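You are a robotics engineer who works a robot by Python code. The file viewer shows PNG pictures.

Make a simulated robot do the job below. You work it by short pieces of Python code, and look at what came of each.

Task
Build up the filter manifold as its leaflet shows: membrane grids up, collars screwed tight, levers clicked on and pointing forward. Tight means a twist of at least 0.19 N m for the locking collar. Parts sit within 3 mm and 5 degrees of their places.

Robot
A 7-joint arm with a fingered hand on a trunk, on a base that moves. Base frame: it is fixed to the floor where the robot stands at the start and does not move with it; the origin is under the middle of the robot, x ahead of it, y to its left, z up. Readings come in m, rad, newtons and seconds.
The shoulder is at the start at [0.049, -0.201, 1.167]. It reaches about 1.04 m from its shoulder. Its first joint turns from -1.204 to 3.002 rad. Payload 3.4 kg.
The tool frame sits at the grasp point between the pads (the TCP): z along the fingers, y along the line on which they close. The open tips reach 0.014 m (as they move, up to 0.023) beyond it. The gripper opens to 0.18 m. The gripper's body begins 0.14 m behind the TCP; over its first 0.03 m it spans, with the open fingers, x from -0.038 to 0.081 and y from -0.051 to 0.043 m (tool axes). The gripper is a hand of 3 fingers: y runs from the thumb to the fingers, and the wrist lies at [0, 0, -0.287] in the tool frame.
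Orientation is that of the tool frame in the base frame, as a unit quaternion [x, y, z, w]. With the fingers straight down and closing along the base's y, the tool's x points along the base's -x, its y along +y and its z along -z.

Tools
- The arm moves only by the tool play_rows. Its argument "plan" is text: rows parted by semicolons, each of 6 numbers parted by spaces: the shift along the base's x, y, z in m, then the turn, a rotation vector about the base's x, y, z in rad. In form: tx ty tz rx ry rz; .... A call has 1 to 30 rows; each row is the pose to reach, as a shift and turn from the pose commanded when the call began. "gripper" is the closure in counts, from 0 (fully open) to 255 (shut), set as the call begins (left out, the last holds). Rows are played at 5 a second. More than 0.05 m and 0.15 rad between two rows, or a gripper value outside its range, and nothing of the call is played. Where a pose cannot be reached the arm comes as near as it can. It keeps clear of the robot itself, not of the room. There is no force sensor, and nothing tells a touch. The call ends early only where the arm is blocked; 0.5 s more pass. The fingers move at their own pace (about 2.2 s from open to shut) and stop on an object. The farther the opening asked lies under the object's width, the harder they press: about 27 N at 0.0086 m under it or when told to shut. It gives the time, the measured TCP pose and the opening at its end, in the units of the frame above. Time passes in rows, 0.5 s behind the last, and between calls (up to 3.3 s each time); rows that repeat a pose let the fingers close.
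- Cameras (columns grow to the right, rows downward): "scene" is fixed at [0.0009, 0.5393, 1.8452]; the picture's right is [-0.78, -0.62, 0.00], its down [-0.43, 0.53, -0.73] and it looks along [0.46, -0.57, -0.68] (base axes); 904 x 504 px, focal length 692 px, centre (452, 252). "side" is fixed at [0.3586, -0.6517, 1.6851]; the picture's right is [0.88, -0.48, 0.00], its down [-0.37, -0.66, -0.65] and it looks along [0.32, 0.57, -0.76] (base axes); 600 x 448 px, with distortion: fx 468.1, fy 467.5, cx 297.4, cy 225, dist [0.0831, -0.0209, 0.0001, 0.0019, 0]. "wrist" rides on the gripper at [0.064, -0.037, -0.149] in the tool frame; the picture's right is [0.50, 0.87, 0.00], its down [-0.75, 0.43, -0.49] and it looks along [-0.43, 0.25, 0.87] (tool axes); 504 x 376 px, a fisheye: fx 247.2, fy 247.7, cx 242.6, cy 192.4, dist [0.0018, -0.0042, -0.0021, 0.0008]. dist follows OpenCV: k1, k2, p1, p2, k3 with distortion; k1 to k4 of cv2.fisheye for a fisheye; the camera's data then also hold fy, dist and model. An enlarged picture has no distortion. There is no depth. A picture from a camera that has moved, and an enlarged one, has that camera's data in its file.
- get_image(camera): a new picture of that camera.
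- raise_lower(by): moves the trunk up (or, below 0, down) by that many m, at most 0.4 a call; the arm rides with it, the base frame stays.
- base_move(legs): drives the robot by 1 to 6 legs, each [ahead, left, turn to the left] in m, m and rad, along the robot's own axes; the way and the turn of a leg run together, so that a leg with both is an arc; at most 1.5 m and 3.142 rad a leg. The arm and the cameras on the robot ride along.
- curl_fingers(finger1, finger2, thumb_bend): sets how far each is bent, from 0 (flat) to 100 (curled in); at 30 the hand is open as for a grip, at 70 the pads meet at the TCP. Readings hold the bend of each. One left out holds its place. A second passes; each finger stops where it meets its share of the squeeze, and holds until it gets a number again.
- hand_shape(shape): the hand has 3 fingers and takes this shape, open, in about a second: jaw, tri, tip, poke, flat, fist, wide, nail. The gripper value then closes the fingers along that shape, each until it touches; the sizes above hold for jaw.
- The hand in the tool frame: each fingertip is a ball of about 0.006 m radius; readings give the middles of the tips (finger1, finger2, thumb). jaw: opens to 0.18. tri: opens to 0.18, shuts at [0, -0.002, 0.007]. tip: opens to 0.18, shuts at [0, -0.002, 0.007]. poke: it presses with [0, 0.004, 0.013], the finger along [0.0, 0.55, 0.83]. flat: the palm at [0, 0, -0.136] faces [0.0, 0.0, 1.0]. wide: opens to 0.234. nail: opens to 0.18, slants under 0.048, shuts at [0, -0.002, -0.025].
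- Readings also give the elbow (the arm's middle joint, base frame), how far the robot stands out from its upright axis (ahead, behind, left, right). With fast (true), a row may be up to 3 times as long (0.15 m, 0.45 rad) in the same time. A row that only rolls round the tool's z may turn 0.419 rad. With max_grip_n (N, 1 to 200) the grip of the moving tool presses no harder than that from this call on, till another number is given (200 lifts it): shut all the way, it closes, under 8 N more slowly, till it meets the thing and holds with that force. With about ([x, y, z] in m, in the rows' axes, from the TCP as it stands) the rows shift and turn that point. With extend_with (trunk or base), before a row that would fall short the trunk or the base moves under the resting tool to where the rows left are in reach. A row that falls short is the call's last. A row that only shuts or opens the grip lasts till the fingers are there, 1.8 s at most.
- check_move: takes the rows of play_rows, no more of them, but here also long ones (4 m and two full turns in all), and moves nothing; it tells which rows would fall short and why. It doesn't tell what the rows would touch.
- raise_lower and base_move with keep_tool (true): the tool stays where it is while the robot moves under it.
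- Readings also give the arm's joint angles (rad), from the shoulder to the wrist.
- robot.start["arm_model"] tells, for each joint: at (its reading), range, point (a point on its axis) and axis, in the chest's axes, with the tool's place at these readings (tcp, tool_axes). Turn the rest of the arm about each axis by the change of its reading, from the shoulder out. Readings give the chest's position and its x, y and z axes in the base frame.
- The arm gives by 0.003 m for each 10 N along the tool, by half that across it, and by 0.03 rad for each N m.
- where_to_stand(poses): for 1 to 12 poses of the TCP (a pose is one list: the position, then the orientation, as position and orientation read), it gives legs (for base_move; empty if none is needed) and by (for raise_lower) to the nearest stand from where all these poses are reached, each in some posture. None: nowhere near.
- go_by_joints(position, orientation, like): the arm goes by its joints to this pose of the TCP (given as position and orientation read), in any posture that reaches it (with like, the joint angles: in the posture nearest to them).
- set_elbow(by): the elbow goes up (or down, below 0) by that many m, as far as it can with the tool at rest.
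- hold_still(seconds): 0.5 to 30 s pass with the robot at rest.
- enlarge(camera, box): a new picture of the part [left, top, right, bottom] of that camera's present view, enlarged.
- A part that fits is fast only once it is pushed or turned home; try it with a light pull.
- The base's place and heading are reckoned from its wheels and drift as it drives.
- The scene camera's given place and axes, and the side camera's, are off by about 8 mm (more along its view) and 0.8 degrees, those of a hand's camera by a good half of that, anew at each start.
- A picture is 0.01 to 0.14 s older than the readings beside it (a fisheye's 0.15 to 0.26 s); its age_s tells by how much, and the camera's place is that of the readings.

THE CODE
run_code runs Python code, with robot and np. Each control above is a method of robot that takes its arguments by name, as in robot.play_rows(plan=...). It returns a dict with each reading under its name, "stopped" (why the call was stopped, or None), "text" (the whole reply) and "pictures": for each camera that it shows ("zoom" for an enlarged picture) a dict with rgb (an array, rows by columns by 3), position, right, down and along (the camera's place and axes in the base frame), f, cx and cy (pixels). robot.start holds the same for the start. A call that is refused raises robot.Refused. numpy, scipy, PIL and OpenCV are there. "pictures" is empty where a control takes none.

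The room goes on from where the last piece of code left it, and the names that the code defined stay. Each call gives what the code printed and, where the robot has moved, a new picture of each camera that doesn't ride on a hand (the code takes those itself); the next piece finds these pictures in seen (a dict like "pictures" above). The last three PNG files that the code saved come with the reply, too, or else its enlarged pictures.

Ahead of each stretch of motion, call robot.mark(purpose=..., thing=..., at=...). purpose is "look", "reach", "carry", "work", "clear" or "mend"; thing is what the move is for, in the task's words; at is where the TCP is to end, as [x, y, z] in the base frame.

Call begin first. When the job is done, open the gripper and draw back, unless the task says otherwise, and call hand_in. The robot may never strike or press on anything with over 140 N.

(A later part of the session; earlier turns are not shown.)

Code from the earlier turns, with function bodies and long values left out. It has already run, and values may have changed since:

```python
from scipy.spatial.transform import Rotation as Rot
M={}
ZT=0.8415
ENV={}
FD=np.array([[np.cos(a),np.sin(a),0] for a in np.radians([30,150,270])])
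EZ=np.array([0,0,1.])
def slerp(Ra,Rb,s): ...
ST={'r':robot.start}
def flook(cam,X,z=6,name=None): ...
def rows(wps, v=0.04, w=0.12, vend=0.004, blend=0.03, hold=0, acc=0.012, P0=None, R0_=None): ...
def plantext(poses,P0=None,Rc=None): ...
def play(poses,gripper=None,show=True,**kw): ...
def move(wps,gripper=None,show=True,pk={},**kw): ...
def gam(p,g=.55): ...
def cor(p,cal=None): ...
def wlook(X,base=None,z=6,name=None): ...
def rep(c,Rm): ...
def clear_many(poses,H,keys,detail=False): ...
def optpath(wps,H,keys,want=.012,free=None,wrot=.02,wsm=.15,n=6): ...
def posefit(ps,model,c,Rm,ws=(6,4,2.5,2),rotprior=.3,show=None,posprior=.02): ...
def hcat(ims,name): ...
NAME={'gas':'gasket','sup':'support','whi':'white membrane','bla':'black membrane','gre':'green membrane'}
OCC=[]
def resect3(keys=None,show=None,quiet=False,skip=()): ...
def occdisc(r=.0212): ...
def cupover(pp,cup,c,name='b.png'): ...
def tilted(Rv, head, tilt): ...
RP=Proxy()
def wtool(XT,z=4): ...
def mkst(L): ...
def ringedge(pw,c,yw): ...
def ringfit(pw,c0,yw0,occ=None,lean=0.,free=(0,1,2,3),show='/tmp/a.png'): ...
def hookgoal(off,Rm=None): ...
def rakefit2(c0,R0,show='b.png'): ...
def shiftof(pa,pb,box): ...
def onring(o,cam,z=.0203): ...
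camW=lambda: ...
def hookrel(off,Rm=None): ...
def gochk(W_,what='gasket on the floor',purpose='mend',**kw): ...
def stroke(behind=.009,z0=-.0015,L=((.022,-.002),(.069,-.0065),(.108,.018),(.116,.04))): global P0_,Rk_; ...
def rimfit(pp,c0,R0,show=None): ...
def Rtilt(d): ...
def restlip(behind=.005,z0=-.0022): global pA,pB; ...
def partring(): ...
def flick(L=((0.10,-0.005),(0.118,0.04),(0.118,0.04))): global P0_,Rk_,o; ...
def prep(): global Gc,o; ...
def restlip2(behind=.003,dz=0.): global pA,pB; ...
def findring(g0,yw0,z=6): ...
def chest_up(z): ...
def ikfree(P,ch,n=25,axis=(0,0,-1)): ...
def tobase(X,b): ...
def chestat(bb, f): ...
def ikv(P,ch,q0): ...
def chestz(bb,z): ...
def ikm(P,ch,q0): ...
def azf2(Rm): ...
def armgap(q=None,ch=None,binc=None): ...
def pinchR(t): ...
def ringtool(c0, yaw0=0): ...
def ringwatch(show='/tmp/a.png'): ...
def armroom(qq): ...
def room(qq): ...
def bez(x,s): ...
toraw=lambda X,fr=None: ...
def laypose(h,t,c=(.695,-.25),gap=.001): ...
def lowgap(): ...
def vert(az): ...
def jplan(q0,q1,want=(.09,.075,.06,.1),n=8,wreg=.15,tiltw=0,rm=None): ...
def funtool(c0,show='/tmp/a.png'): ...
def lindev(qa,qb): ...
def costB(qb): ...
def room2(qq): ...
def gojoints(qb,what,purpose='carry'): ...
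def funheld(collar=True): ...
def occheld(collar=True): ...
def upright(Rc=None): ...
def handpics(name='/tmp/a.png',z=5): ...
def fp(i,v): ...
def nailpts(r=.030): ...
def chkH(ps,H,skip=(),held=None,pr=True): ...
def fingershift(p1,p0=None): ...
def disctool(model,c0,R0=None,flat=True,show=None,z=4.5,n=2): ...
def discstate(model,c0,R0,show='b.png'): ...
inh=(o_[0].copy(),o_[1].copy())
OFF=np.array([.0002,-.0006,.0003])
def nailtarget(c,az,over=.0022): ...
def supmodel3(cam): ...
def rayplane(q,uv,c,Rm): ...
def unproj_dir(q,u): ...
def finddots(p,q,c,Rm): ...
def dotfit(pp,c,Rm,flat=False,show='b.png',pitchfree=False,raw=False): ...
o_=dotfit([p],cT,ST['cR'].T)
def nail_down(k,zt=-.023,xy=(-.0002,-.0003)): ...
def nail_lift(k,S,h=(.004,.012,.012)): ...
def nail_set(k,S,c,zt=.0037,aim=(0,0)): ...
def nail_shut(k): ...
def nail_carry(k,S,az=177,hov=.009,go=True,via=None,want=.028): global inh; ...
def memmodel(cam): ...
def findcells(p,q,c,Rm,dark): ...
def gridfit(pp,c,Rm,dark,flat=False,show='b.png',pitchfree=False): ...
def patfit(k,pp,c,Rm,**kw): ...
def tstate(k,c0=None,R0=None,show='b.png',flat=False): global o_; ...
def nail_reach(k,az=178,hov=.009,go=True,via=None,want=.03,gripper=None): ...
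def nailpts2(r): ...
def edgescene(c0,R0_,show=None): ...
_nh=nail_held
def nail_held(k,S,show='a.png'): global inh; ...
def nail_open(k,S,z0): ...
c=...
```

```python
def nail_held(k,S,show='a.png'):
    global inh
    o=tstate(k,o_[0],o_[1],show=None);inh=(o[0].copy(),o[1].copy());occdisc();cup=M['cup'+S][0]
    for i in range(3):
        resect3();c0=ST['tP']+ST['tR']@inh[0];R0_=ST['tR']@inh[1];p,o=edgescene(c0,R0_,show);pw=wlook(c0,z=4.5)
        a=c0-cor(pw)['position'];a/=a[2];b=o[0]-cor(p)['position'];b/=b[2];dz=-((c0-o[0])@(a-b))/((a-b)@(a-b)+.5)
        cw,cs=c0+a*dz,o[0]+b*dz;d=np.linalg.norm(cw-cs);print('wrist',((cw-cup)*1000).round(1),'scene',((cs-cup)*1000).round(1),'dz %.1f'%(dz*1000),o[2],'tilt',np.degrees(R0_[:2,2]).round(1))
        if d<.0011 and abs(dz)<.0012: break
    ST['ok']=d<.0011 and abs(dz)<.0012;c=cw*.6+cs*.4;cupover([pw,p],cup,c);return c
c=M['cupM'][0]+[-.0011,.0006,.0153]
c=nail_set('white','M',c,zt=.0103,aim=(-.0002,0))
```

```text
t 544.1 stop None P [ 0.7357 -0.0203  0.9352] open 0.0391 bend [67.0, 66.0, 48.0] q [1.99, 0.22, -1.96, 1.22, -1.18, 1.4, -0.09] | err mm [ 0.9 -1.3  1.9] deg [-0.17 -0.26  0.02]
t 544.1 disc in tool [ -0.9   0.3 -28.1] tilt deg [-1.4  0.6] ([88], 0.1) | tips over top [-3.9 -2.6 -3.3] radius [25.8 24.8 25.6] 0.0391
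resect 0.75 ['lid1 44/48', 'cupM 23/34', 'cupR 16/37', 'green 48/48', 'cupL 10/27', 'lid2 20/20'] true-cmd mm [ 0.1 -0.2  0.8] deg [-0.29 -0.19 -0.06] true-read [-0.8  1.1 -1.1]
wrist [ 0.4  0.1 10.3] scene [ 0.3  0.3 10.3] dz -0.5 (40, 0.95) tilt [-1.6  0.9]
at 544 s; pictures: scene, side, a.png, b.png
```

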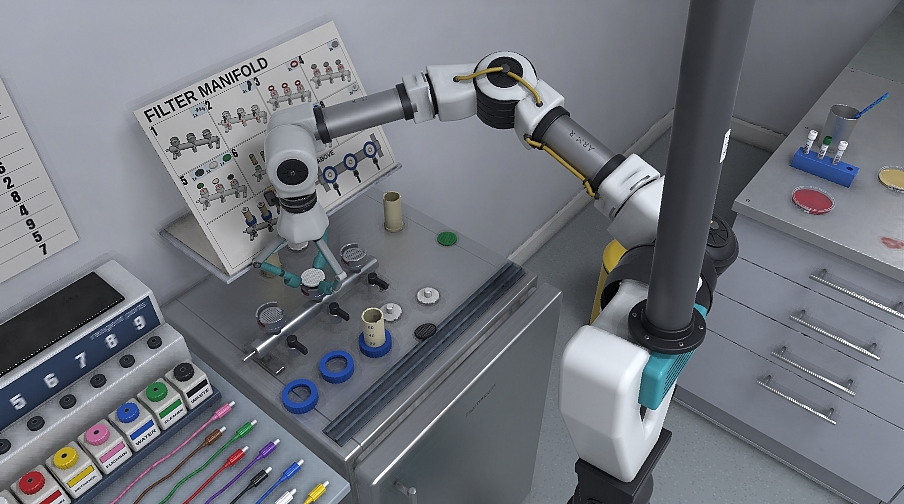

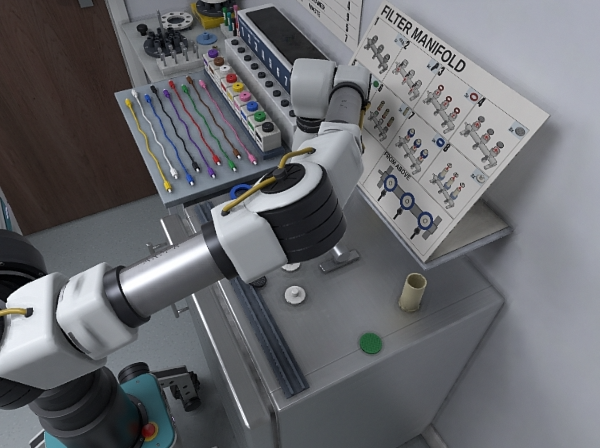

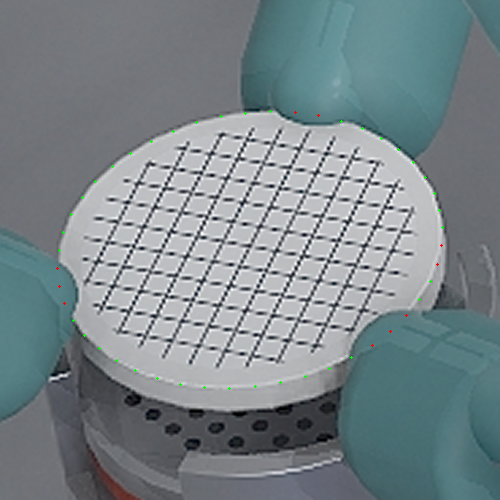

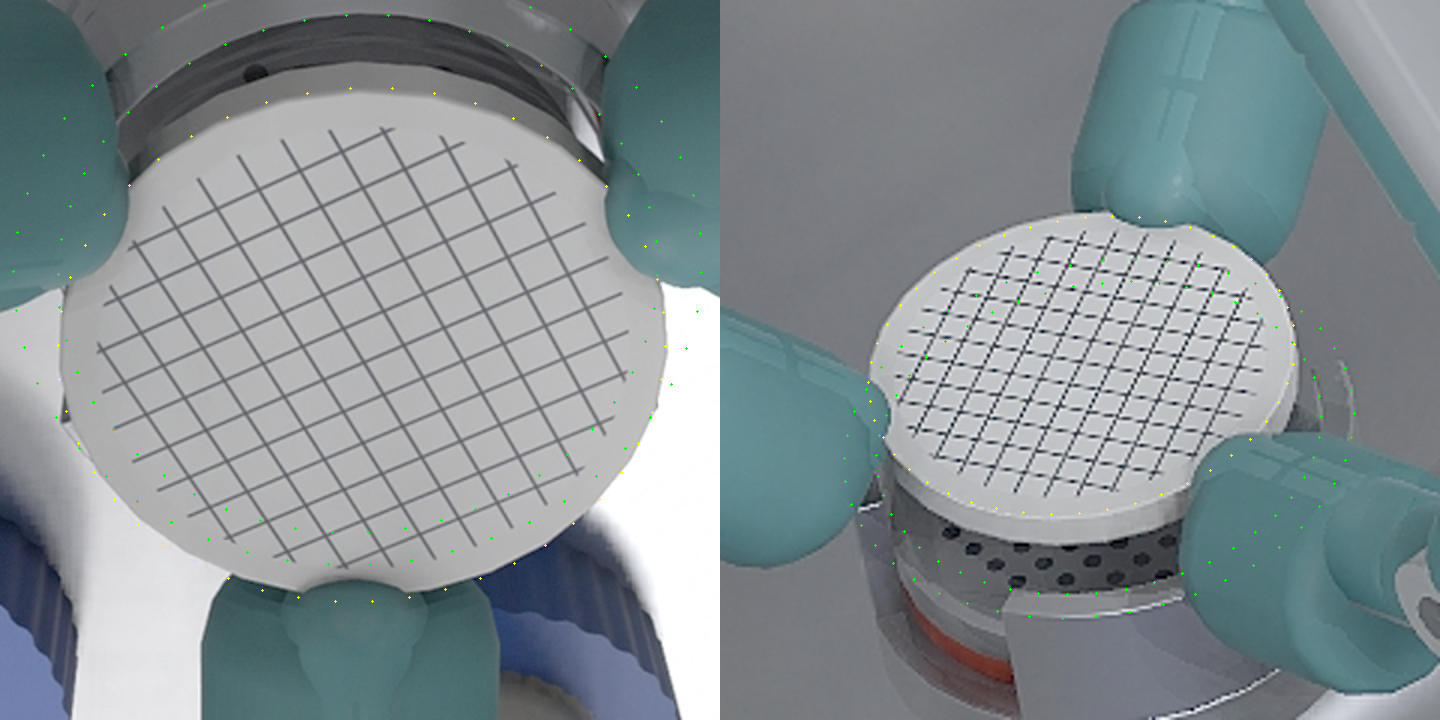

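```python
nail_open('white','M',-.0037)
```

```text
t 545.2 stop None P [ 0.7357 -0.0203  0.9352] open 0.048 bend [64.0, 64.0, 48.0] q [1.99, 0.22, -1.96, 1.22, -1.18, 1.4, -0.09] | err mm [ 0.9 -1.3  1.9] deg [-0.17 -0.26  0.02]
resect 0.65 ['cupM 38/68', 'lid1 44/48', 'cupR 12/37', 'green 37/48', 'cupL 8/25', 'lid2 25/26'] true-cmd mm [ 0.7 -0.3  0.4] deg [-0.24 -0.09 -0.08] true-read [-0.2  1.  -1.5]
in cup M [ 0.6 -0.6 -3.5] tilt [ 0.2 -0.1] ([88], 0.1)
at 545 s; pictures: scene, side, a.png, c.png
```

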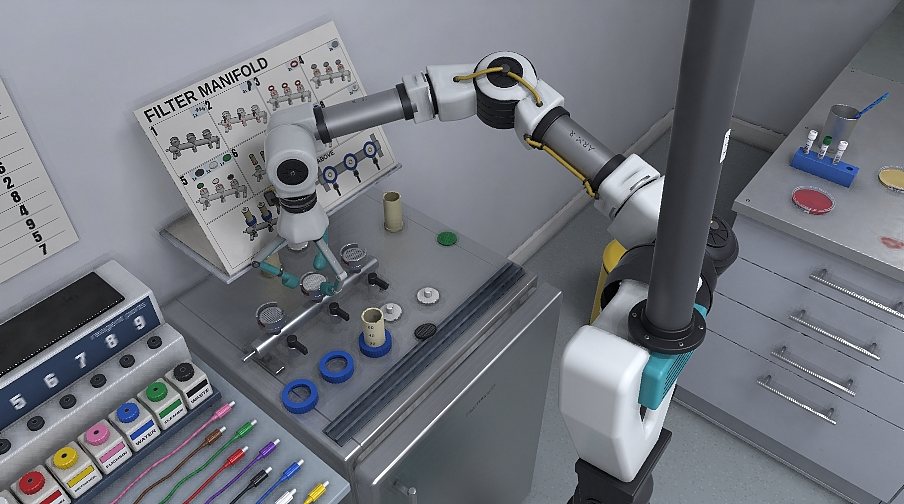

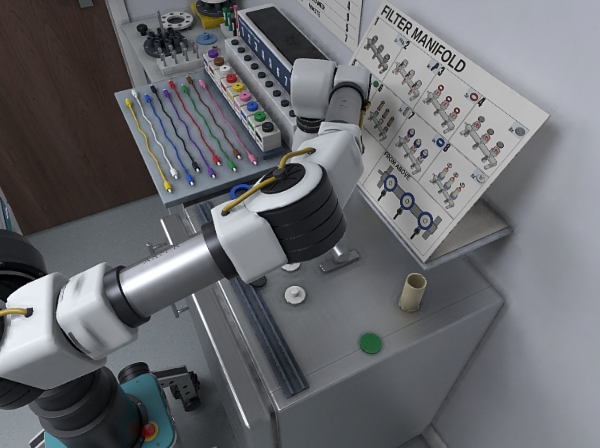

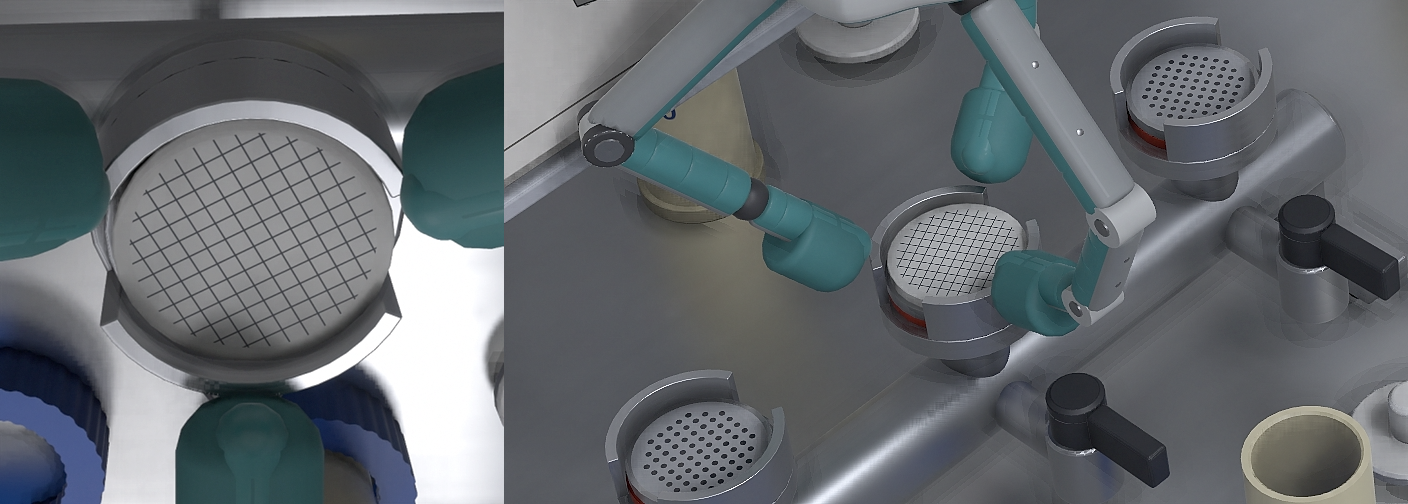

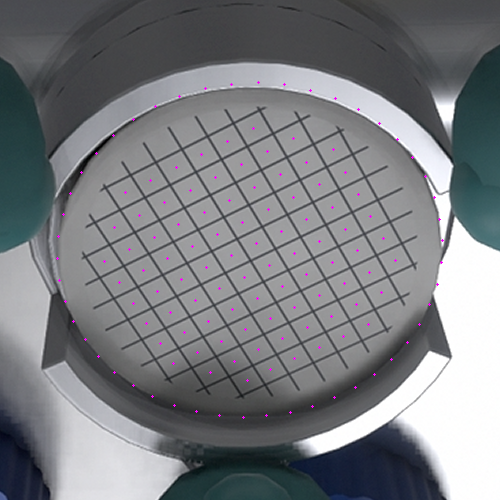

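```python
ENV.pop('white',None)
keys=['rail','lid1','lid2','col3','fun1','levR','valveR','cupR','foot-1','foot1','tube']
H=nailpts2(.030);res=[]
for x in np.arange(.565,.59,.003):
    for y in np.arange(-.16,-.089,.005):
        dcl=min(ENV[k](np.array([[x,y,ZT+.002]]))[0] for k in keys)-.0212
        if dcl<.001: continue
        azs=np.arange(90,300,5);ps=[(np.array([x,y,ZT+.0065-.0245]),vert(a)) for a in azs]
        out=clear_many(ps,H,keys,True);i=int(np.argmax([o[0] for o in out]));res.append((out[i][0],round(x,3),round(y,3),azs[i],out[i][1:],round(dcl*1000,1)))
res.sort(key=lambda r:-r[0])
for r in res[:14]: print(r)
print([r for r in res if r[2]>-.126][:6])
```

```text
(10.9, np.float64(0.58), np.float64(-0.145), np.int64(240), ('lid1', 'f0c'), np.float64(1.1))
(10.2, np.float64(0.589), np.float64(-0.14), np.int64(110), ('lid2', 'f0c'), np.float64(2.3))
(10.1, np.float64(0.586), np.float64(-0.14), np.int64(115), ('lid2', 'f0c'), np.float64(3.2))
(9.7, np.float64(0.583), np.float64(-0.14), np.int64(115), ('rail', 'f0b'), np.float64(4.3))
(9.0, np.float64(0.577), np.float64(-0.145), np.int64(240), ('rail', 'f1b'), np.float64(2.7))
(8.2, np.float64(0.589), np.float64(-0.135), np.int64(110), ('lid1', 'f2c'), np.float64(7.1))
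(8.0, np.float64(0.58), np.float64(-0.14), np.int64(120), ('rail', 'f1b'), np.float64(5.6))
(8.0, np.float64(0.586), np.float64(-0.135), np.int64(110), ('rail', 'f0b'), np.float64(7.9))
(7.2, np.float64(0.571), np.float64(-0.15), np.int64(245), ('rail', 'f2c'), np.float64(2.4))
(7.1, np.float64(0.583), np.float64(-0.135), np.int64(115), ('lid1', 'f2c'), np.float64(8.9))
(7.0, np.float64(0.58), np.float64(-0.135), np.int64(115), ('rail', 'f0b'), np.float64(10.1))
(6.8, np.float64(0.571), np.float64(-0.145), np.int64(245), ('lid1', 'f0c'), np.float64(6.2))
(6.8, np.float64(0.574), np.float64(-0.145), np.int64(245), ('lid1', 'f0c'), np.float64(4.4))
(6.4, np.float64(0.589), np.float64(-0.13), np.int64(105), ('lid1', 'f2c'), np.float64(6.3))
[(6.2, np.float64(0.586), np.float64(-0.09), np.int64(265), ('lid1', 'f0c'), np.float64(5.8)), (6.1, np.float64(0.583), np.float64(-0.09), np.int64(265), ('col3', 'f0c'), np.float64(8.6)), (5.4, np.float64(0.577), np.float64(-0.09), np.int64(260), ('rail', 'f2c'), np.float64(12.3)), (5.2, np.float64(0.589), np.float64(-0.09), np.int64(265), ('lid1', 'f0c'), np.float64(3.0)), (4.9, np.float64(0.58), np.float64(-0.09), np.int64(265), ('col3', 'f0c'), np.float64(11.1)), (4.7, np.float64(0.58), np.float64(-0.095), np.int64(270), ('col3', 'f0c'), np.float64(10.2))]
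at 545 s; pictures: none, as the robot has not moved
```

```python
X=np.array([.549,-.110,.861]);p=flook('scene',X,6);R0=Rot.from_rotvec([0,np.radians(19),0]).as_matrix()
g_=gridfit([p],M['black'][0],R0,True,show=None);print(g_[0],np.degrees(g_[1][:2,2]),g_[2])
cb=M['black'][0];nb=R0[:,2]
TH=np.array([0,-.0301,-.0244])
Rd=tilted(vert(115),355,20)
def thumbpose(T,Rm=Rd): return (np.array(T)-Rm@TH,Rm)
pt=cb+R0@np.array([.011,-.001,0]);T0=pt+nb*.006;print(pt,T0)
Tend=np.array([.582+.011+.002,-.138,ZT+.0042+.0045])
dirn=(Tend-T0)*[1,1,0];dirn/=np.linalg.norm(dirn)
wd=[thumbpose(T0-[0,0,.0012]),thumbpose(T0+dirn*.008-[0,0,.0042]),thumbpose(Tend)]
H=nailpts2(.030)
for P,R_ in wd: print(P,clear_many([(P,R_)],H,[k for k in ENV if k not in('black','table')],True),[ (np.round((R_@t+P)[2]-ZT,4)) for t in np.array(ST['r']['fingertips'])])
P0=ST['cP'];R0_=ST['cR'];Ph=thumbpose(T0+[0,0,.009])[0]
w=[(P0+[-.005,0,.016],R0_),(np.array([.66,-.07,.965]),slerp(R0_,Rd,.4)),(np.array([.57,-.115,.94]),slerp(R0_,Rd,.85)),(Ph+[.003,0,.03],Rd),(Ph,Rd)]
w=optpath(w,H,[n for n in ENV if n not in ('wall','table','black')],want=.025,free=[1,2,3],n=4)
ps_=rows(w,v=.04,w=.14,hold=2);print(chkH(ps_,H));print(RP.check_move(plan=plantext(ps_+rows(wd,v=.01,P0=Ph,R0_=Rd)))['text'])
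```

```text
[ 0.548  -0.1087  0.8632] [18.9539 -0.6366] ([82], 0.14)
[ 0.5598 -0.1113  0.8573] [ 0.5618 -0.1113  0.863 ]
[ 0.5253 -0.1081  0.8492] [(-1.5, 'levR', 'f2a')] [np.float64(0.0276), np.float64(0.0286), np.float64(0.0134)]
[ 0.5315 -0.1131  0.8462] [(-6.4, 'levR', 'f2a')] [np.float64(0.0246), np.float64(0.0256), np.float64(0.0104)]
[ 0.5585 -0.1348  0.8459] [(10.0, 'valveR', 'f2a')] [np.float64(0.0244), np.float64(0.0254), np.float64(0.0102)]
11 cupM f2c | 20 cupM f2c | 29 cupM f2c | 44 cupM f2c | 50 fun1 f1c | 36 fun1 f2c | 21 fun1 f2c | 22 fun1 f2c | 29 fun1 f2b | 20 black f2c | 5 levR f2a | -2 levR f2a | -3 black f2c | -3 black f2c | -3 black f2c
(-2.7, 'black', 'f2c')
every row is in reach
fingertips at the last pose, as now bent (base frame): [[0.542, -0.15, 0.875], [0.546, -0.098, 0.875], [0.586, -0.127, 0.86]]
at 545 s; pictures: scene, side, 2899_zoom.png
```

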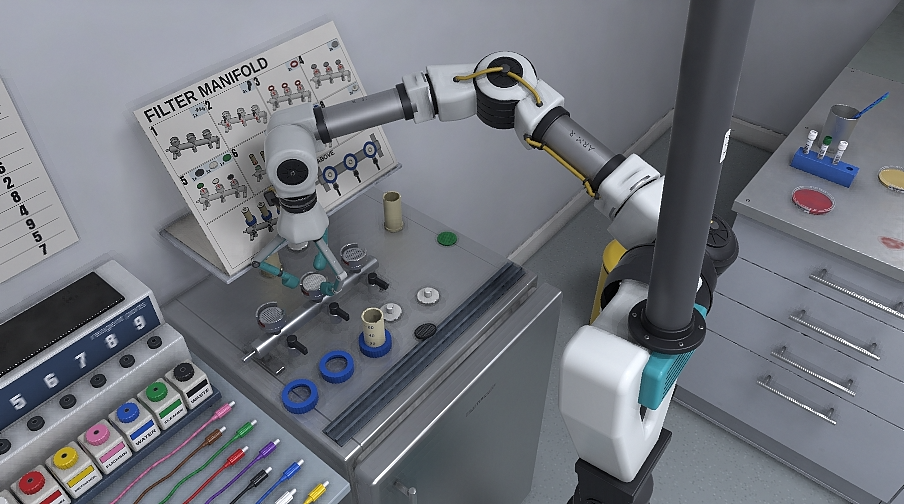

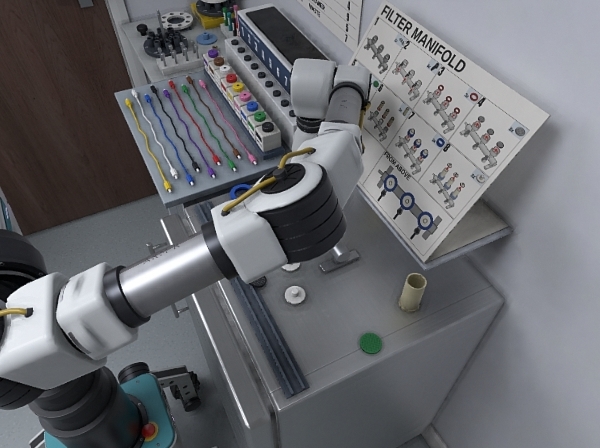

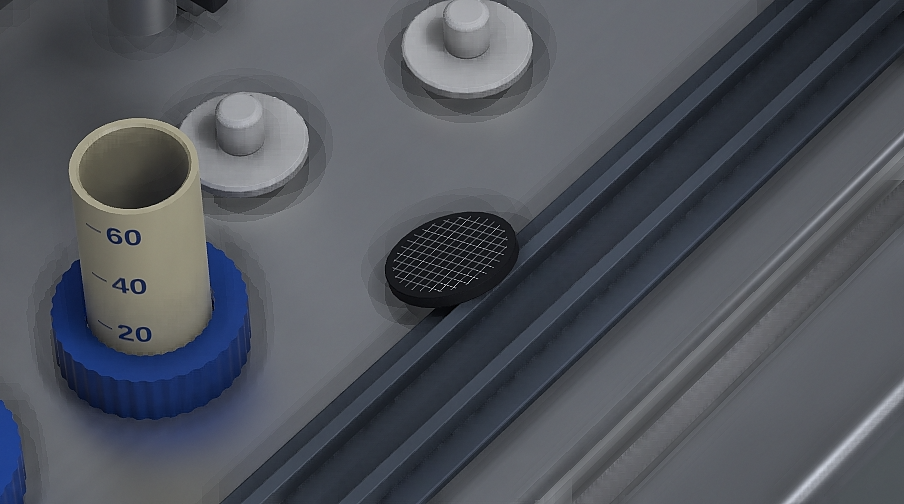

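```python
res=[]
keys=[k for k in ENV if k not in('black','table','wall')]
for az in range(70,130,5):
    for hd in range(-70,20,10):
        for tl in (16,19,22):
            Rm=tilted(vert(az),hd,tl);ps=[thumbpose(T0+(Tend-T0)*s-[0,0,.003*(0<s<1)],Rm) for s in (0,.2,.4,.6,.8,1)]
            m=min(clear_many(ps,H,keys,True));res.append((m,az,hd,tl))
res.sort(key=lambda r:-r[0][0])
for r in res[:10]: print(r)
```

```text
((6.3, 'rail', 'f0c'), 100, -20, 22)
((5.8, 'rail', 'f0c'), 105, -20, 22)
((5.2, 'rail', 'f0c'), 95, -30, 22)
((4.8, 'rail', 'f1c'), 100, -10, 19)
((4.5, 'levR', 'f2a'), 105, -10, 19)
((4.3, 'rail', 'f0c'), 100, -30, 22)
((4.0, 'rail', 'f0c'), 100, -20, 19)
((4.0, 'fun1', 'f1a'), 100, -10, 22)
((3.8, 'fun1', 'f1b'), 90, -40, 22)
((3.5, 'rail', 'f0c'), 105, -30, 22)
at 545 s; pictures: none, as the robot has not moved
```

```python
for az,hd,tl in ((100,-20,22),(103,-25,24),(100,-25,24),(105,-30,26)):
    Rm=tilted(vert(az),hd,tl);ps=[thumbpose(T0+(Tend-T0)*s-[0,0,.003*(0<s<1)],Rm) for s in np.linspace(0,1,8)]
    print(az,hd,tl,[min(clear_many(ps,H,[k],True)) for k in ('rail','fun1','col3','levR','valveR','lid1','lid2','cupR')])
```

```text
100 -20 22 [(6.3, 'rail', 'f0c'), (9.2, 'fun1', 'f1b'), (26.0, 'col3', 'f1b'), (11.7, 'levR', 'f2a'), (26.3, 'valveR', 'f2a'), (13.6, 'lid1', 'f2c'), (13.5, 'lid2', 'f2c'), (47.2, 'cupR', 'f2a')]
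103 -25 24 [(6.2, 'rail', 'f0c'), (16.3, 'fun1', 'f1b'), (32.4, 'col3', 'f1b'), (10.4, 'levR', 'f2a'), (24.9, 'valveR', 'f2a'), (12.8, 'lid1', 'f2b'), (13.5, 'lid2', 'f2c'), (46.8, 'cupR', 'f2a')]
100 -25 24 [(6.8, 'rail', 'f0c'), (11.2, 'fun1', 'f1b'), (28.7, 'col3', 'f1b'), (13.5, 'levR', 'f2a'), (27.7, 'valveR', 'f2a'), (13.7, 'lid1', 'f2b'), (12.9, 'lid2', 'f2c'), (48.7, 'cupR', 'f2a')]
105 -30 26 [(5.8, 'rail', 'f0c'), (22.4, 'fun1', 'f1b'), (37.7, 'col3', 'f1b'), (10.7, 'levR', 'f2a'), (24.6, 'valveR', 'f2a'), (12.2, 'lid1', 'f2b'), (13.3, 'lid2', 'f2c'), (47.5, 'cupR', 'f2a')]
at 545 s; pictures: none, as the robot has not moved
```

```python
Rd=tilted(vert(102),-25,24)
def thumbpose(T,Rm=None): Rm=Rd if Rm is None else Rm;return (np.array(T)-Rm@TH,Rm)
P0=ST['cP'];R0_=ST['cR'];Ph=thumbpose(T0+[0,0,.008])[0]-OFF
w=[(P0+[-.005,0,.016],R0_),(np.array([.66,-.07,.965]),slerp(R0_,Rd,.4)),(np.array([.57,-.115,.94]),slerp(R0_,Rd,.85)),(Ph+[.003,0,.03],Rd),(Ph,Rd)]
w=optpath(w,H,[n for n in ENV if n not in ('wall','table','black')],want=.028,free=[1,2,3],n=4)
ps_=rows(w,v=.04,w=.14,hold=2);m=chkH(ps_,H,skip=('black',));r=RP.check_move(plan=plantext(ps_))['text'].split('\n')[0];print(r)
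if m[0]>8 and r.startswith('every'):
    RP.mark(purpose='mend',thing='black membrane',at=[float(v) for v in thumbpose(T0)[0]]);play(ps_)
    o=tstate('black',ST['R'].T@(cb-ST['P']),ST['cR'].T@R0)
    print('thumb tip in disc frame',((np.array(ST['r']['fingertips'])[2]-o[0])@ST['cR'].T@R0*1000).round(1))
    hcat([gam(flook('scene',cb,6),.7),gam(wtool(o[0],3),.7)],'/tmp/a.png')
```

```text
10 cupM f2c | 20 cupM f2c | 28 cupM f2c | 39 cupM f2c | 57 cupM f2c | 61 fun1 f1c | 64 fun1 f1c | 63 fun1 f2c | 60 fun1 f2c | 62 fun1 f2c | 63 fun1 f2c | 42 levR f2b | 23 levR f2b | 12 levR f2a | 11 levR f2a | 11 levR f2a | 11 levR f2a | 11 levR f2a
every row is in reach
t 548.9 stop None P [ 0.5268 -0.0995  0.8622] open 0.048 bend [64.0, 63.0, 48.0] q [1.98, 0.6, -2.16, 1.78, -0.94, 1.19, 1.19] | err mm [ 0.5 -1.2  1.6] deg [0.02 0.23 0.08]
ambiguous wrist [[52.5, -1.0, -1.0], [53.6, 0.0, 0.0]]
t 548.9 disc in tool [  2.5 -24.5 -10.9] tilt deg [18.7 -0.7] ([54], 0.13) | tips over top [13.6 22.1 14.4] radius [46.9 46.4  5.9] 0.048
thumb tip in disc frame [ 5.8 -1.5 14.4]
at 549 s; pictures: scene, side, b.png, a.png
```

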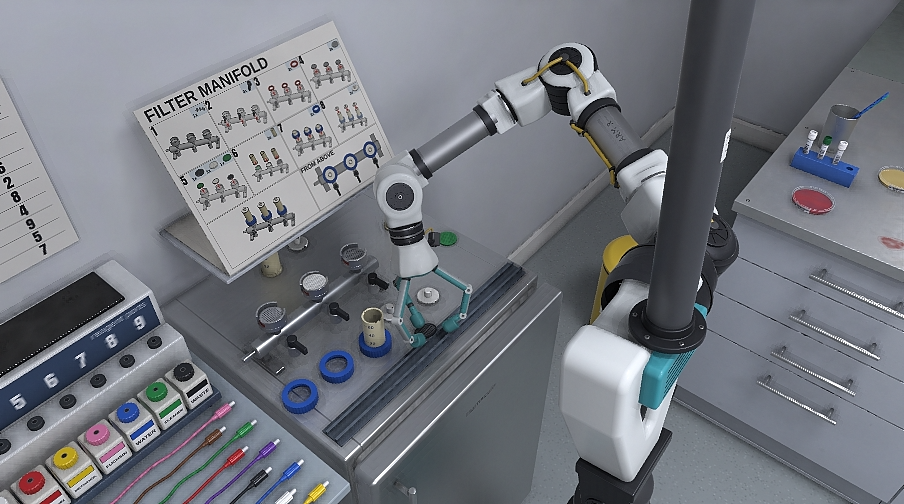

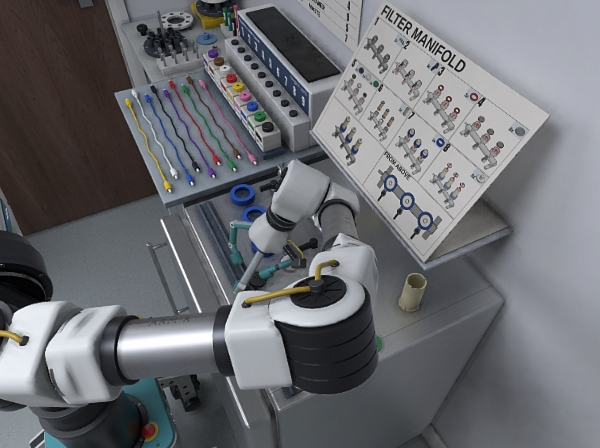

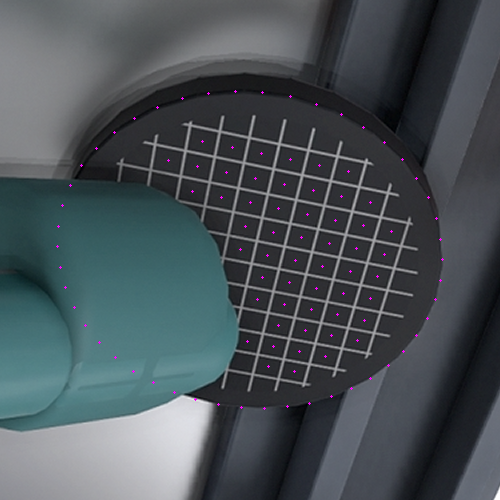

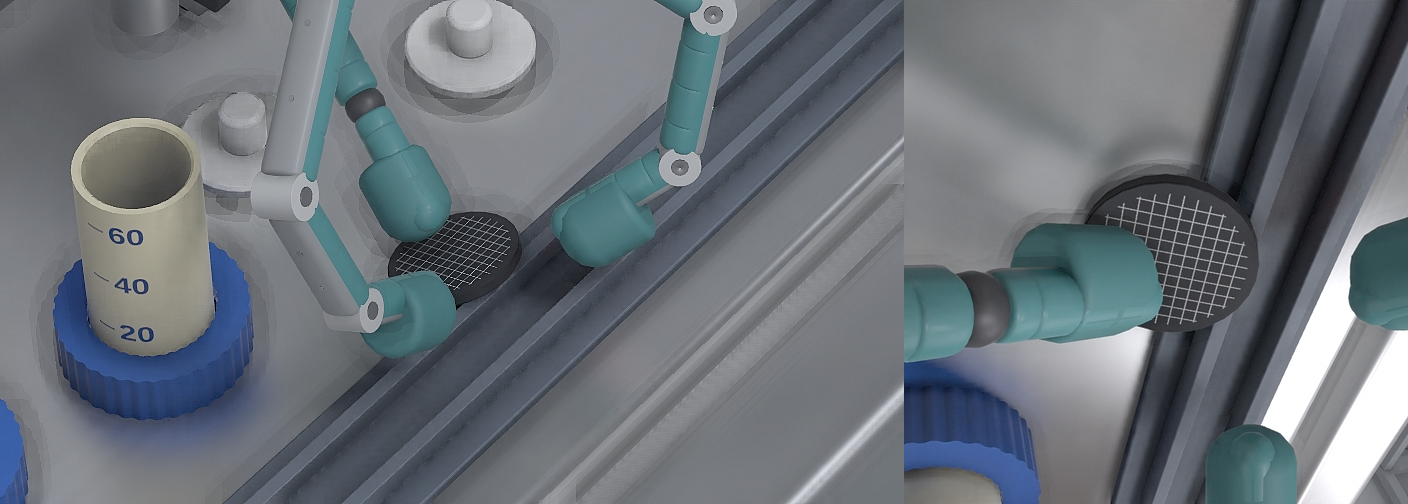

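```python
Pc=ST['cP']+R0@np.array([.0052,.0005,-.0096]);Tc=pt+nb*.0048
d=Tend-[0,0,.0004]-Tc;print(d)
wd=[(Pc+[0,0,.003],Rd),(Pc,Rd),(Pc+dirn*.008-[0,0,.003],Rd),(Pc+d,Rd)]
RP.mark(purpose='mend',thing='black membrane',at=[float(v) for v in Pc+d])
ps_=rows(wd[:2],v=.005,acc=.004,vend=.002,blend=.002);ps_+=rows(wd[2:],v=.008,acc=.003,vend=.003,blend=.003,hold=1,P0=Pc,R0_=Rd)
print(len(ps_),chkH(ps_,H,skip=('black',),pr=False));play(ps_)
Xn=np.array([.582,-.137,ZT+.0042])
hcat([gam(flook('scene',Xn,6),.7),gam(wtool(ST['R'].T@(Xn-ST['P']),3),.7)],'/tmp/a.png')
```

```text
[ 0.0336 -0.0267 -0.0037]
13 (5.5, 'rail', 'f0c')
t 551.9 stop None P [ 0.5617 -0.1245  0.8471] open 0.048 bend [64.0, 63.0, 48.0] q [1.96, 0.62, -2.2, 1.68, -0.92, 1.23, 1.08] | err mm [-0. -0.  1.] deg [0.02 0.23 0.08]
at 552 s; pictures: scene, side, a.png
```

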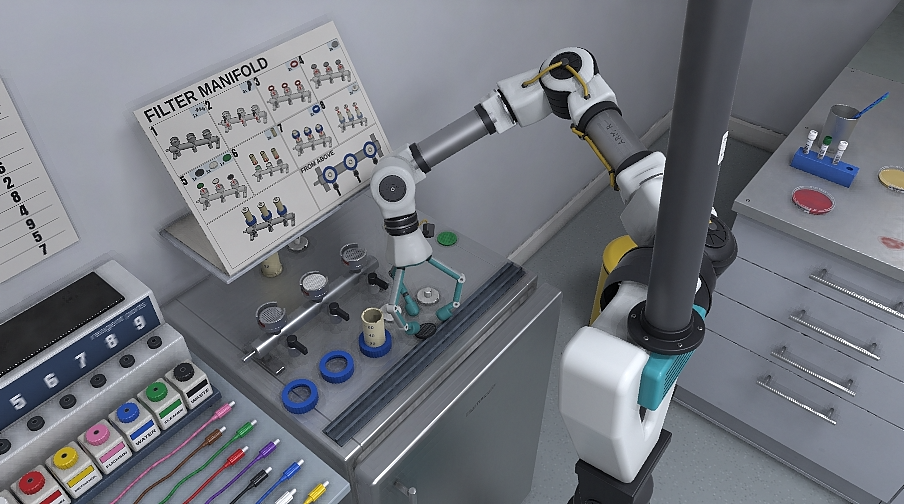

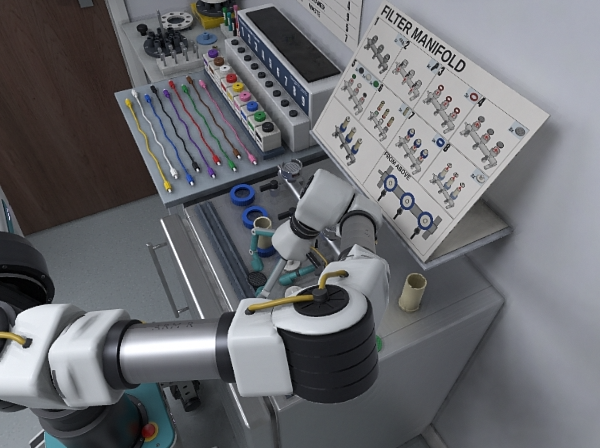

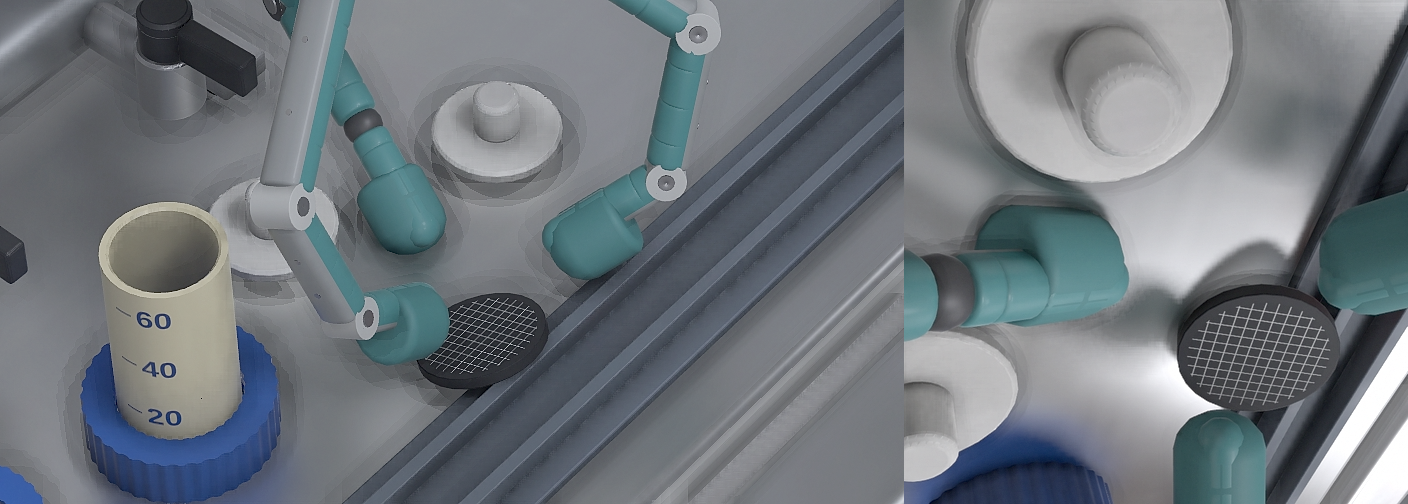

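```python
p=flook('scene',cb,6);g_=gridfit([p],cb,R0,True,show=None);C=cor(p)['position'];c=C+(g_[0]-C)*(cb[2]-C[2])/(g_[0][2]-C[2]);print('moved',((c-cb)*1000).round(1),np.degrees(g_[1][:2,2]),g_[2], rep(c,g_[1]))
o=tstate('black',ST['R'].T@(c-ST['P']),ST['cR'].T@R0)
T=np.array(ST['r']['fingertips']);W=c+(T-o[0])@ST['cR'].T;print((W-[0,0,ZT]).round(4))
```

```text
ambiguous scene [[62.9, 1.0, -1.0], [63.2, 0.0, -1.0]]
moved [ 0.6 -3.7  0. ] [18.475  -0.5649] ([62], 0.14) c [ 0.55   -0.114   0.8609] yaw 1.4 tilt(axis xy deg) [18.5 -0.6]
t 551.9 disc in tool [-8.  17.1 -8.8] tilt deg [18.2 -0.5] ([77], 0.12) | tips over top [10.4 18.8 10.6] radius [36.1 16.  48.7] 0.048
[[ 0.5458 -0.1493  0.0231]
 [ 0.5632 -0.1     0.0266]
 [ 0.5939 -0.1371  0.0073]]
at 552 s; pictures: b.png
```

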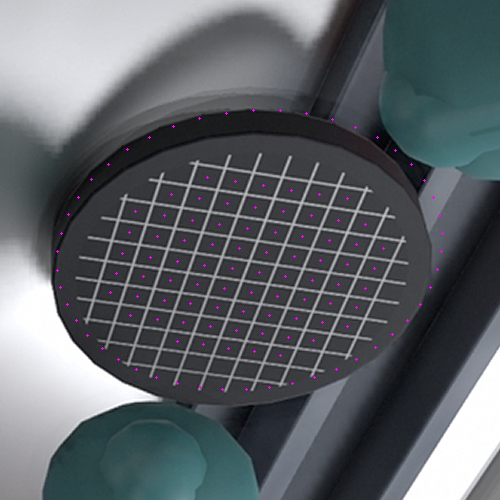

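```python
p=flook('scene',cb,6);o=posefit([p],memmodel,cb,R0,ws=(10,6,4,2.5,2),rotprior=1e-4,posprior=np.array([.02,.02,1e-5]),show='a.png');print(((o[0]-cb)*1000).round(1),o[2])
g_=gridfit([p],o[0],R0,True,show='b.png');C=cor(p)['position'];c=C+(g_[0]-C)*(cb[2]-C[2])/(g_[0][2]-C[2]);print('moved',((c-cb)*1000).round(1),np.degrees(g_[1][:2,2]),g_[2])
cb=c;M['black']=(cb.copy(),.02115)
H=nailpts2(.0286)
for az in (88,92,96,100):
    Rq=tilted(vert(az),-2,17);Pq=cb-Rq@np.array([0,0,-.0229])
    print(az,[min(clear_many([(Pq,Rq)],H,[k],True)) for k in ('rail','fun1','col3','levR','valveR','lid1','lid2')],[round(float((Rq@(FD[i]*.0286-EZ*.0247)+Pq)[2]-ZT)*1000,1) for i in range(3)])
```

```text
[ 0.4 -0.4 -0. ] (38, 0.71)
ambiguous scene [[61.4, 0.0, -1.0], [62.9, 0.0, 0.0]]
moved [ 0.6 -0.6  0. ] [18.4784 -0.5188] ([63], 0.13)
88 [(1.4, 'rail', 'f0c'), (2.7, 'fun1', 'f1a'), (12.8, 'col3', 'f1b'), (24.4, 'levR', 'f2a'), (38.9, 'valveR', 'f2a'), (20.2, 'lid1', 'f2b'), (19.9, 'lid2', 'f2b')] [20.0, 12.8, 5.5]
92 [(1.0, 'rail', 'f0c'), (7.7, 'fun1', 'f1a'), (17.2, 'col3', 'f1b'), (19.3, 'levR', 'f2a'), (33.0, 'valveR', 'f2a'), (17.1, 'lid1', 'f2b'), (22.3, 'lid2', 'f2b')] [19.7, 13.4, 5.3]
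96 [(0.7, 'rail', 'f0c'), (12.8, 'fun1', 'f1a'), (21.7, 'col3', 'f1b'), (14.0, 'levR', 'f2a'), (27.3, 'valveR', 'f2a'), (14.2, 'lid1', 'f2b'), (25.1, 'lid2', 'f2b')] [19.4, 13.9, 5.0]
100 [(0.3, 'rail', 'f0c'), (17.9, 'fun1', 'f1a'), (26.3, 'col3', 'f1b'), (8.7, 'levR', 'f2a'), (22.0, 'valveR', 'f2a'), (11.7, 'lid1', 'f2b'), (28.0, 'lid2', 'f2b')] [19.0, 14.5, 4.8]
at 552 s; pictures: a.png, b.png
```

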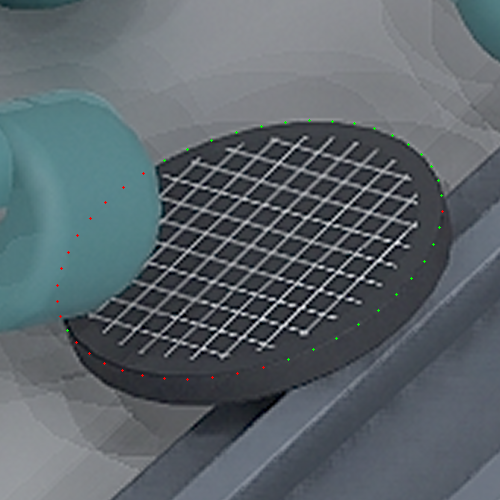

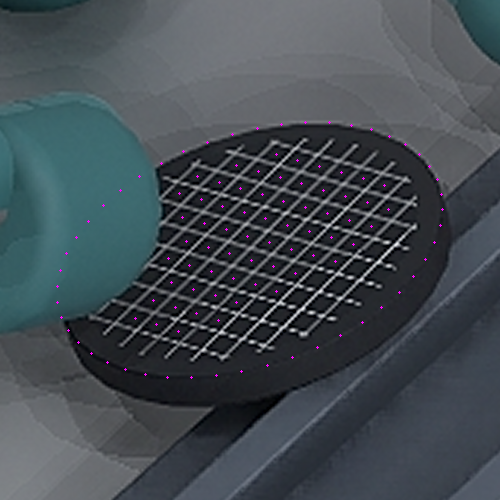

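```python
R0=Rot.from_rotvec(np.radians([.55,18.5,0])).as_matrix()
Rq=tilted(vert(96),-2,17);Pq=cb-Rq@np.array([0,0,-.0229]);Ph=Pq+[0,0,.009]-OFF
P0=ST['cP'];w=[(P0+[-.002,.002,.010],slerp(ST['cR'],Rq,.2)),(Ph+[.002,-.003,.005],slerp(ST['cR'],Rq,.9)),(Ph,Rq)]
ps_=rows(w,v=.012,w=.06,acc=.006,hold=2);m=chkH(ps_,nailpts2(.030),skip=('black',))
RP.mark(purpose='mend',thing='black membrane',at=[float(v) for v in Pq])
if m[0]>4:
    play(ps_,192)
    o=tstate('black',ST['R'].T@(cb-ST['P']),ST['cR'].T@R0)
```

```text
12 fun1 f1b | 13 fun1 f1b | 13 fun1 f1b | 15 rail f0c | 12 rail f0c | 10 rail f0c | 10 rail f0c | 10 rail f0c
t 553.6 stop None P [ 0.5446 -0.1102  0.8483] open 0.0447 bend [65.0, 64.0, 48.0] q [2.01, 0.5, -2.18, 1.75, -1.05, 1.24, 1.41] | err mm [ 1.5 -0.1  0.6] deg [-0.    0.3   0.02]
t 553.6 disc in tool [ -2.4  -3.5 -16. ] tilt deg [18.  -0.4] ([84], 0.14) | tips over top [8.5 8.4 9.1] radius [33.  28.6 25.9] 0.0447
at 554 s; pictures: scene, side, b.png
```

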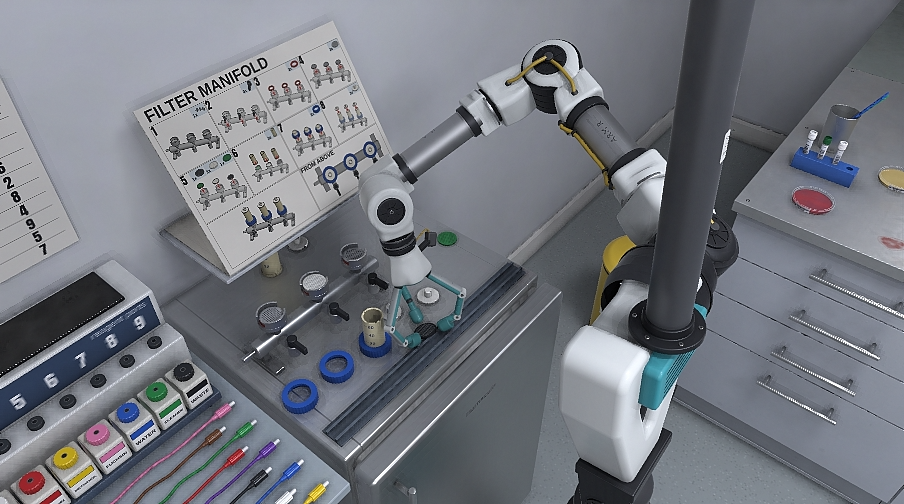

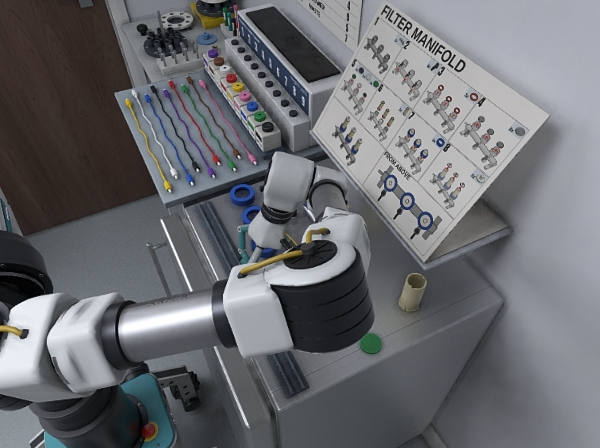

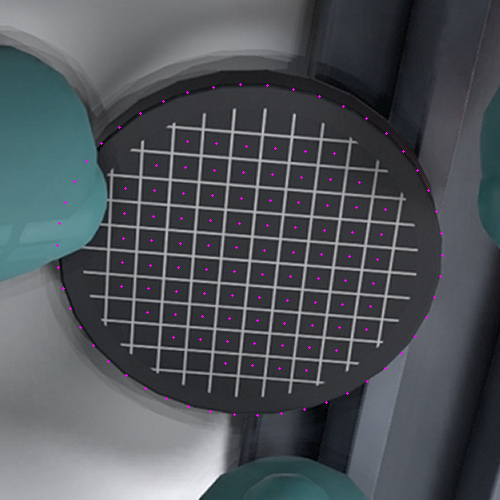

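```python
tgt=np.array([-.0005,-.0008,-.0229]);e=ST['cR']@(o_[0]-tgt);Pg=ST['cP']+e;up=-ST['cR'][:,2]
move([(Pg+up*.004,ST['cR']),(Pg,ST['cR'])],v=.003,acc=.003,vend=.002,blend=.002,hold=2)
o=tstate('black',tgt,o_[1]);print(ST['r']['fingertips'])
```

```text
t 554.9 stop None P [ 0.5449 -0.1105  0.8425] open 0.0447 bend [65.0, 64.0, 48.0] q [2.0, 0.5, -2.18, 1.75, -1.06, 1.23, 1.41] | err mm [ 0.7 -1.2  2.4] deg [ 0.01  0.03 -0.05]
t 554.9 disc in tool [  0.1  -1.1 -22. ] tilt deg [18.1 -0.6] ([88], 0.12) | tips over top [2.6 2.4 4.3] radius [29.4 29.2 27. ] 0.0447
[[0.0246, 0.015, -0.0252], [-0.0245, 0.0146, -0.0245], [-0.0005, -0.0282, -0.0257]]
at 555 s; pictures: scene, side, b.png
```

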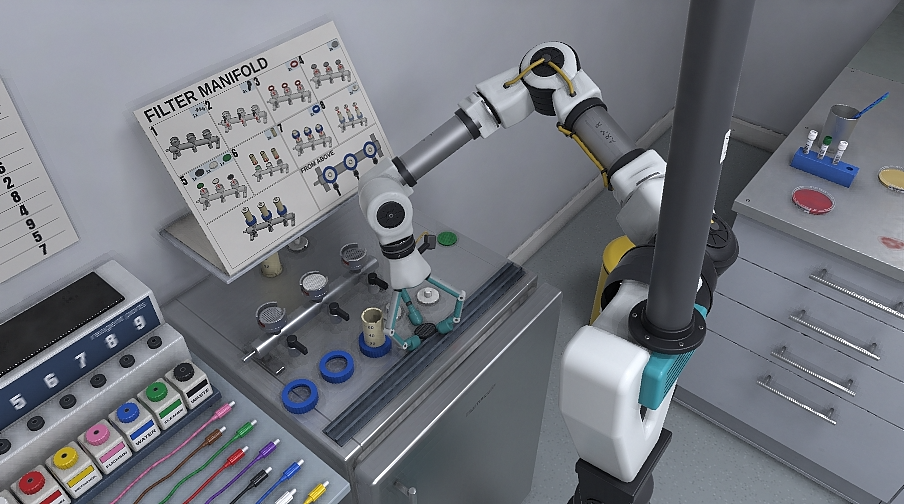

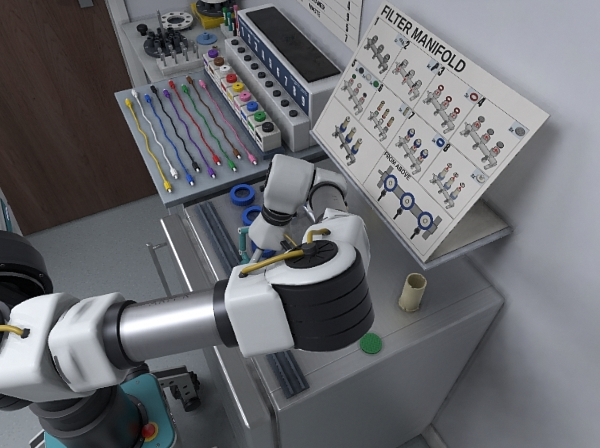

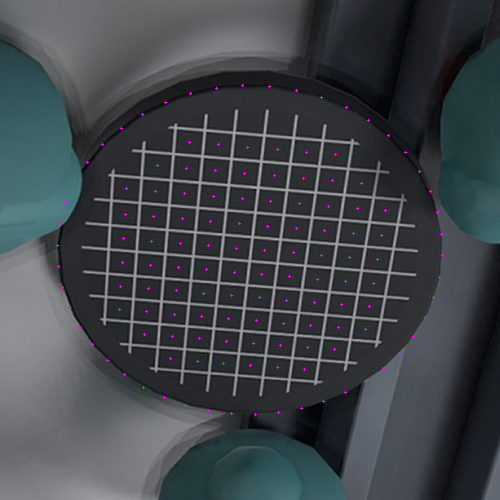

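```python
play([(ST['cP']+[0,0,-.0012],ST['cR'])]*2,gripper=255,max_grip_n=5);o=tstate('black',o_[0],o_[1]);print(ST['r']['fingertips'])
```

```text
t 555.9 stop None P [ 0.5452 -0.1107  0.8423] open 0.036 bend [67.0, 67.0, 48.0] q [2.0, 0.5, -2.18, 1.74, -1.06, 1.23, 1.41] | err mm [ 1.  -1.4  3.4] deg [ 0.01  0.03 -0.05]
t 555.9 disc in tool [ -0.1  -0.5 -22. ] tilt deg [18.3 -0.6] ([85], 0.11) | tips over top [2.1 3.5 4.5] radius [25.4 24.8 23. ] 0.036
[[0.0222, 0.0115, -0.0247], [-0.0211, 0.0126, -0.0256], [0.0004, -0.0236, -0.0259]]
at 556 s; pictures: scene, side, b.png
```

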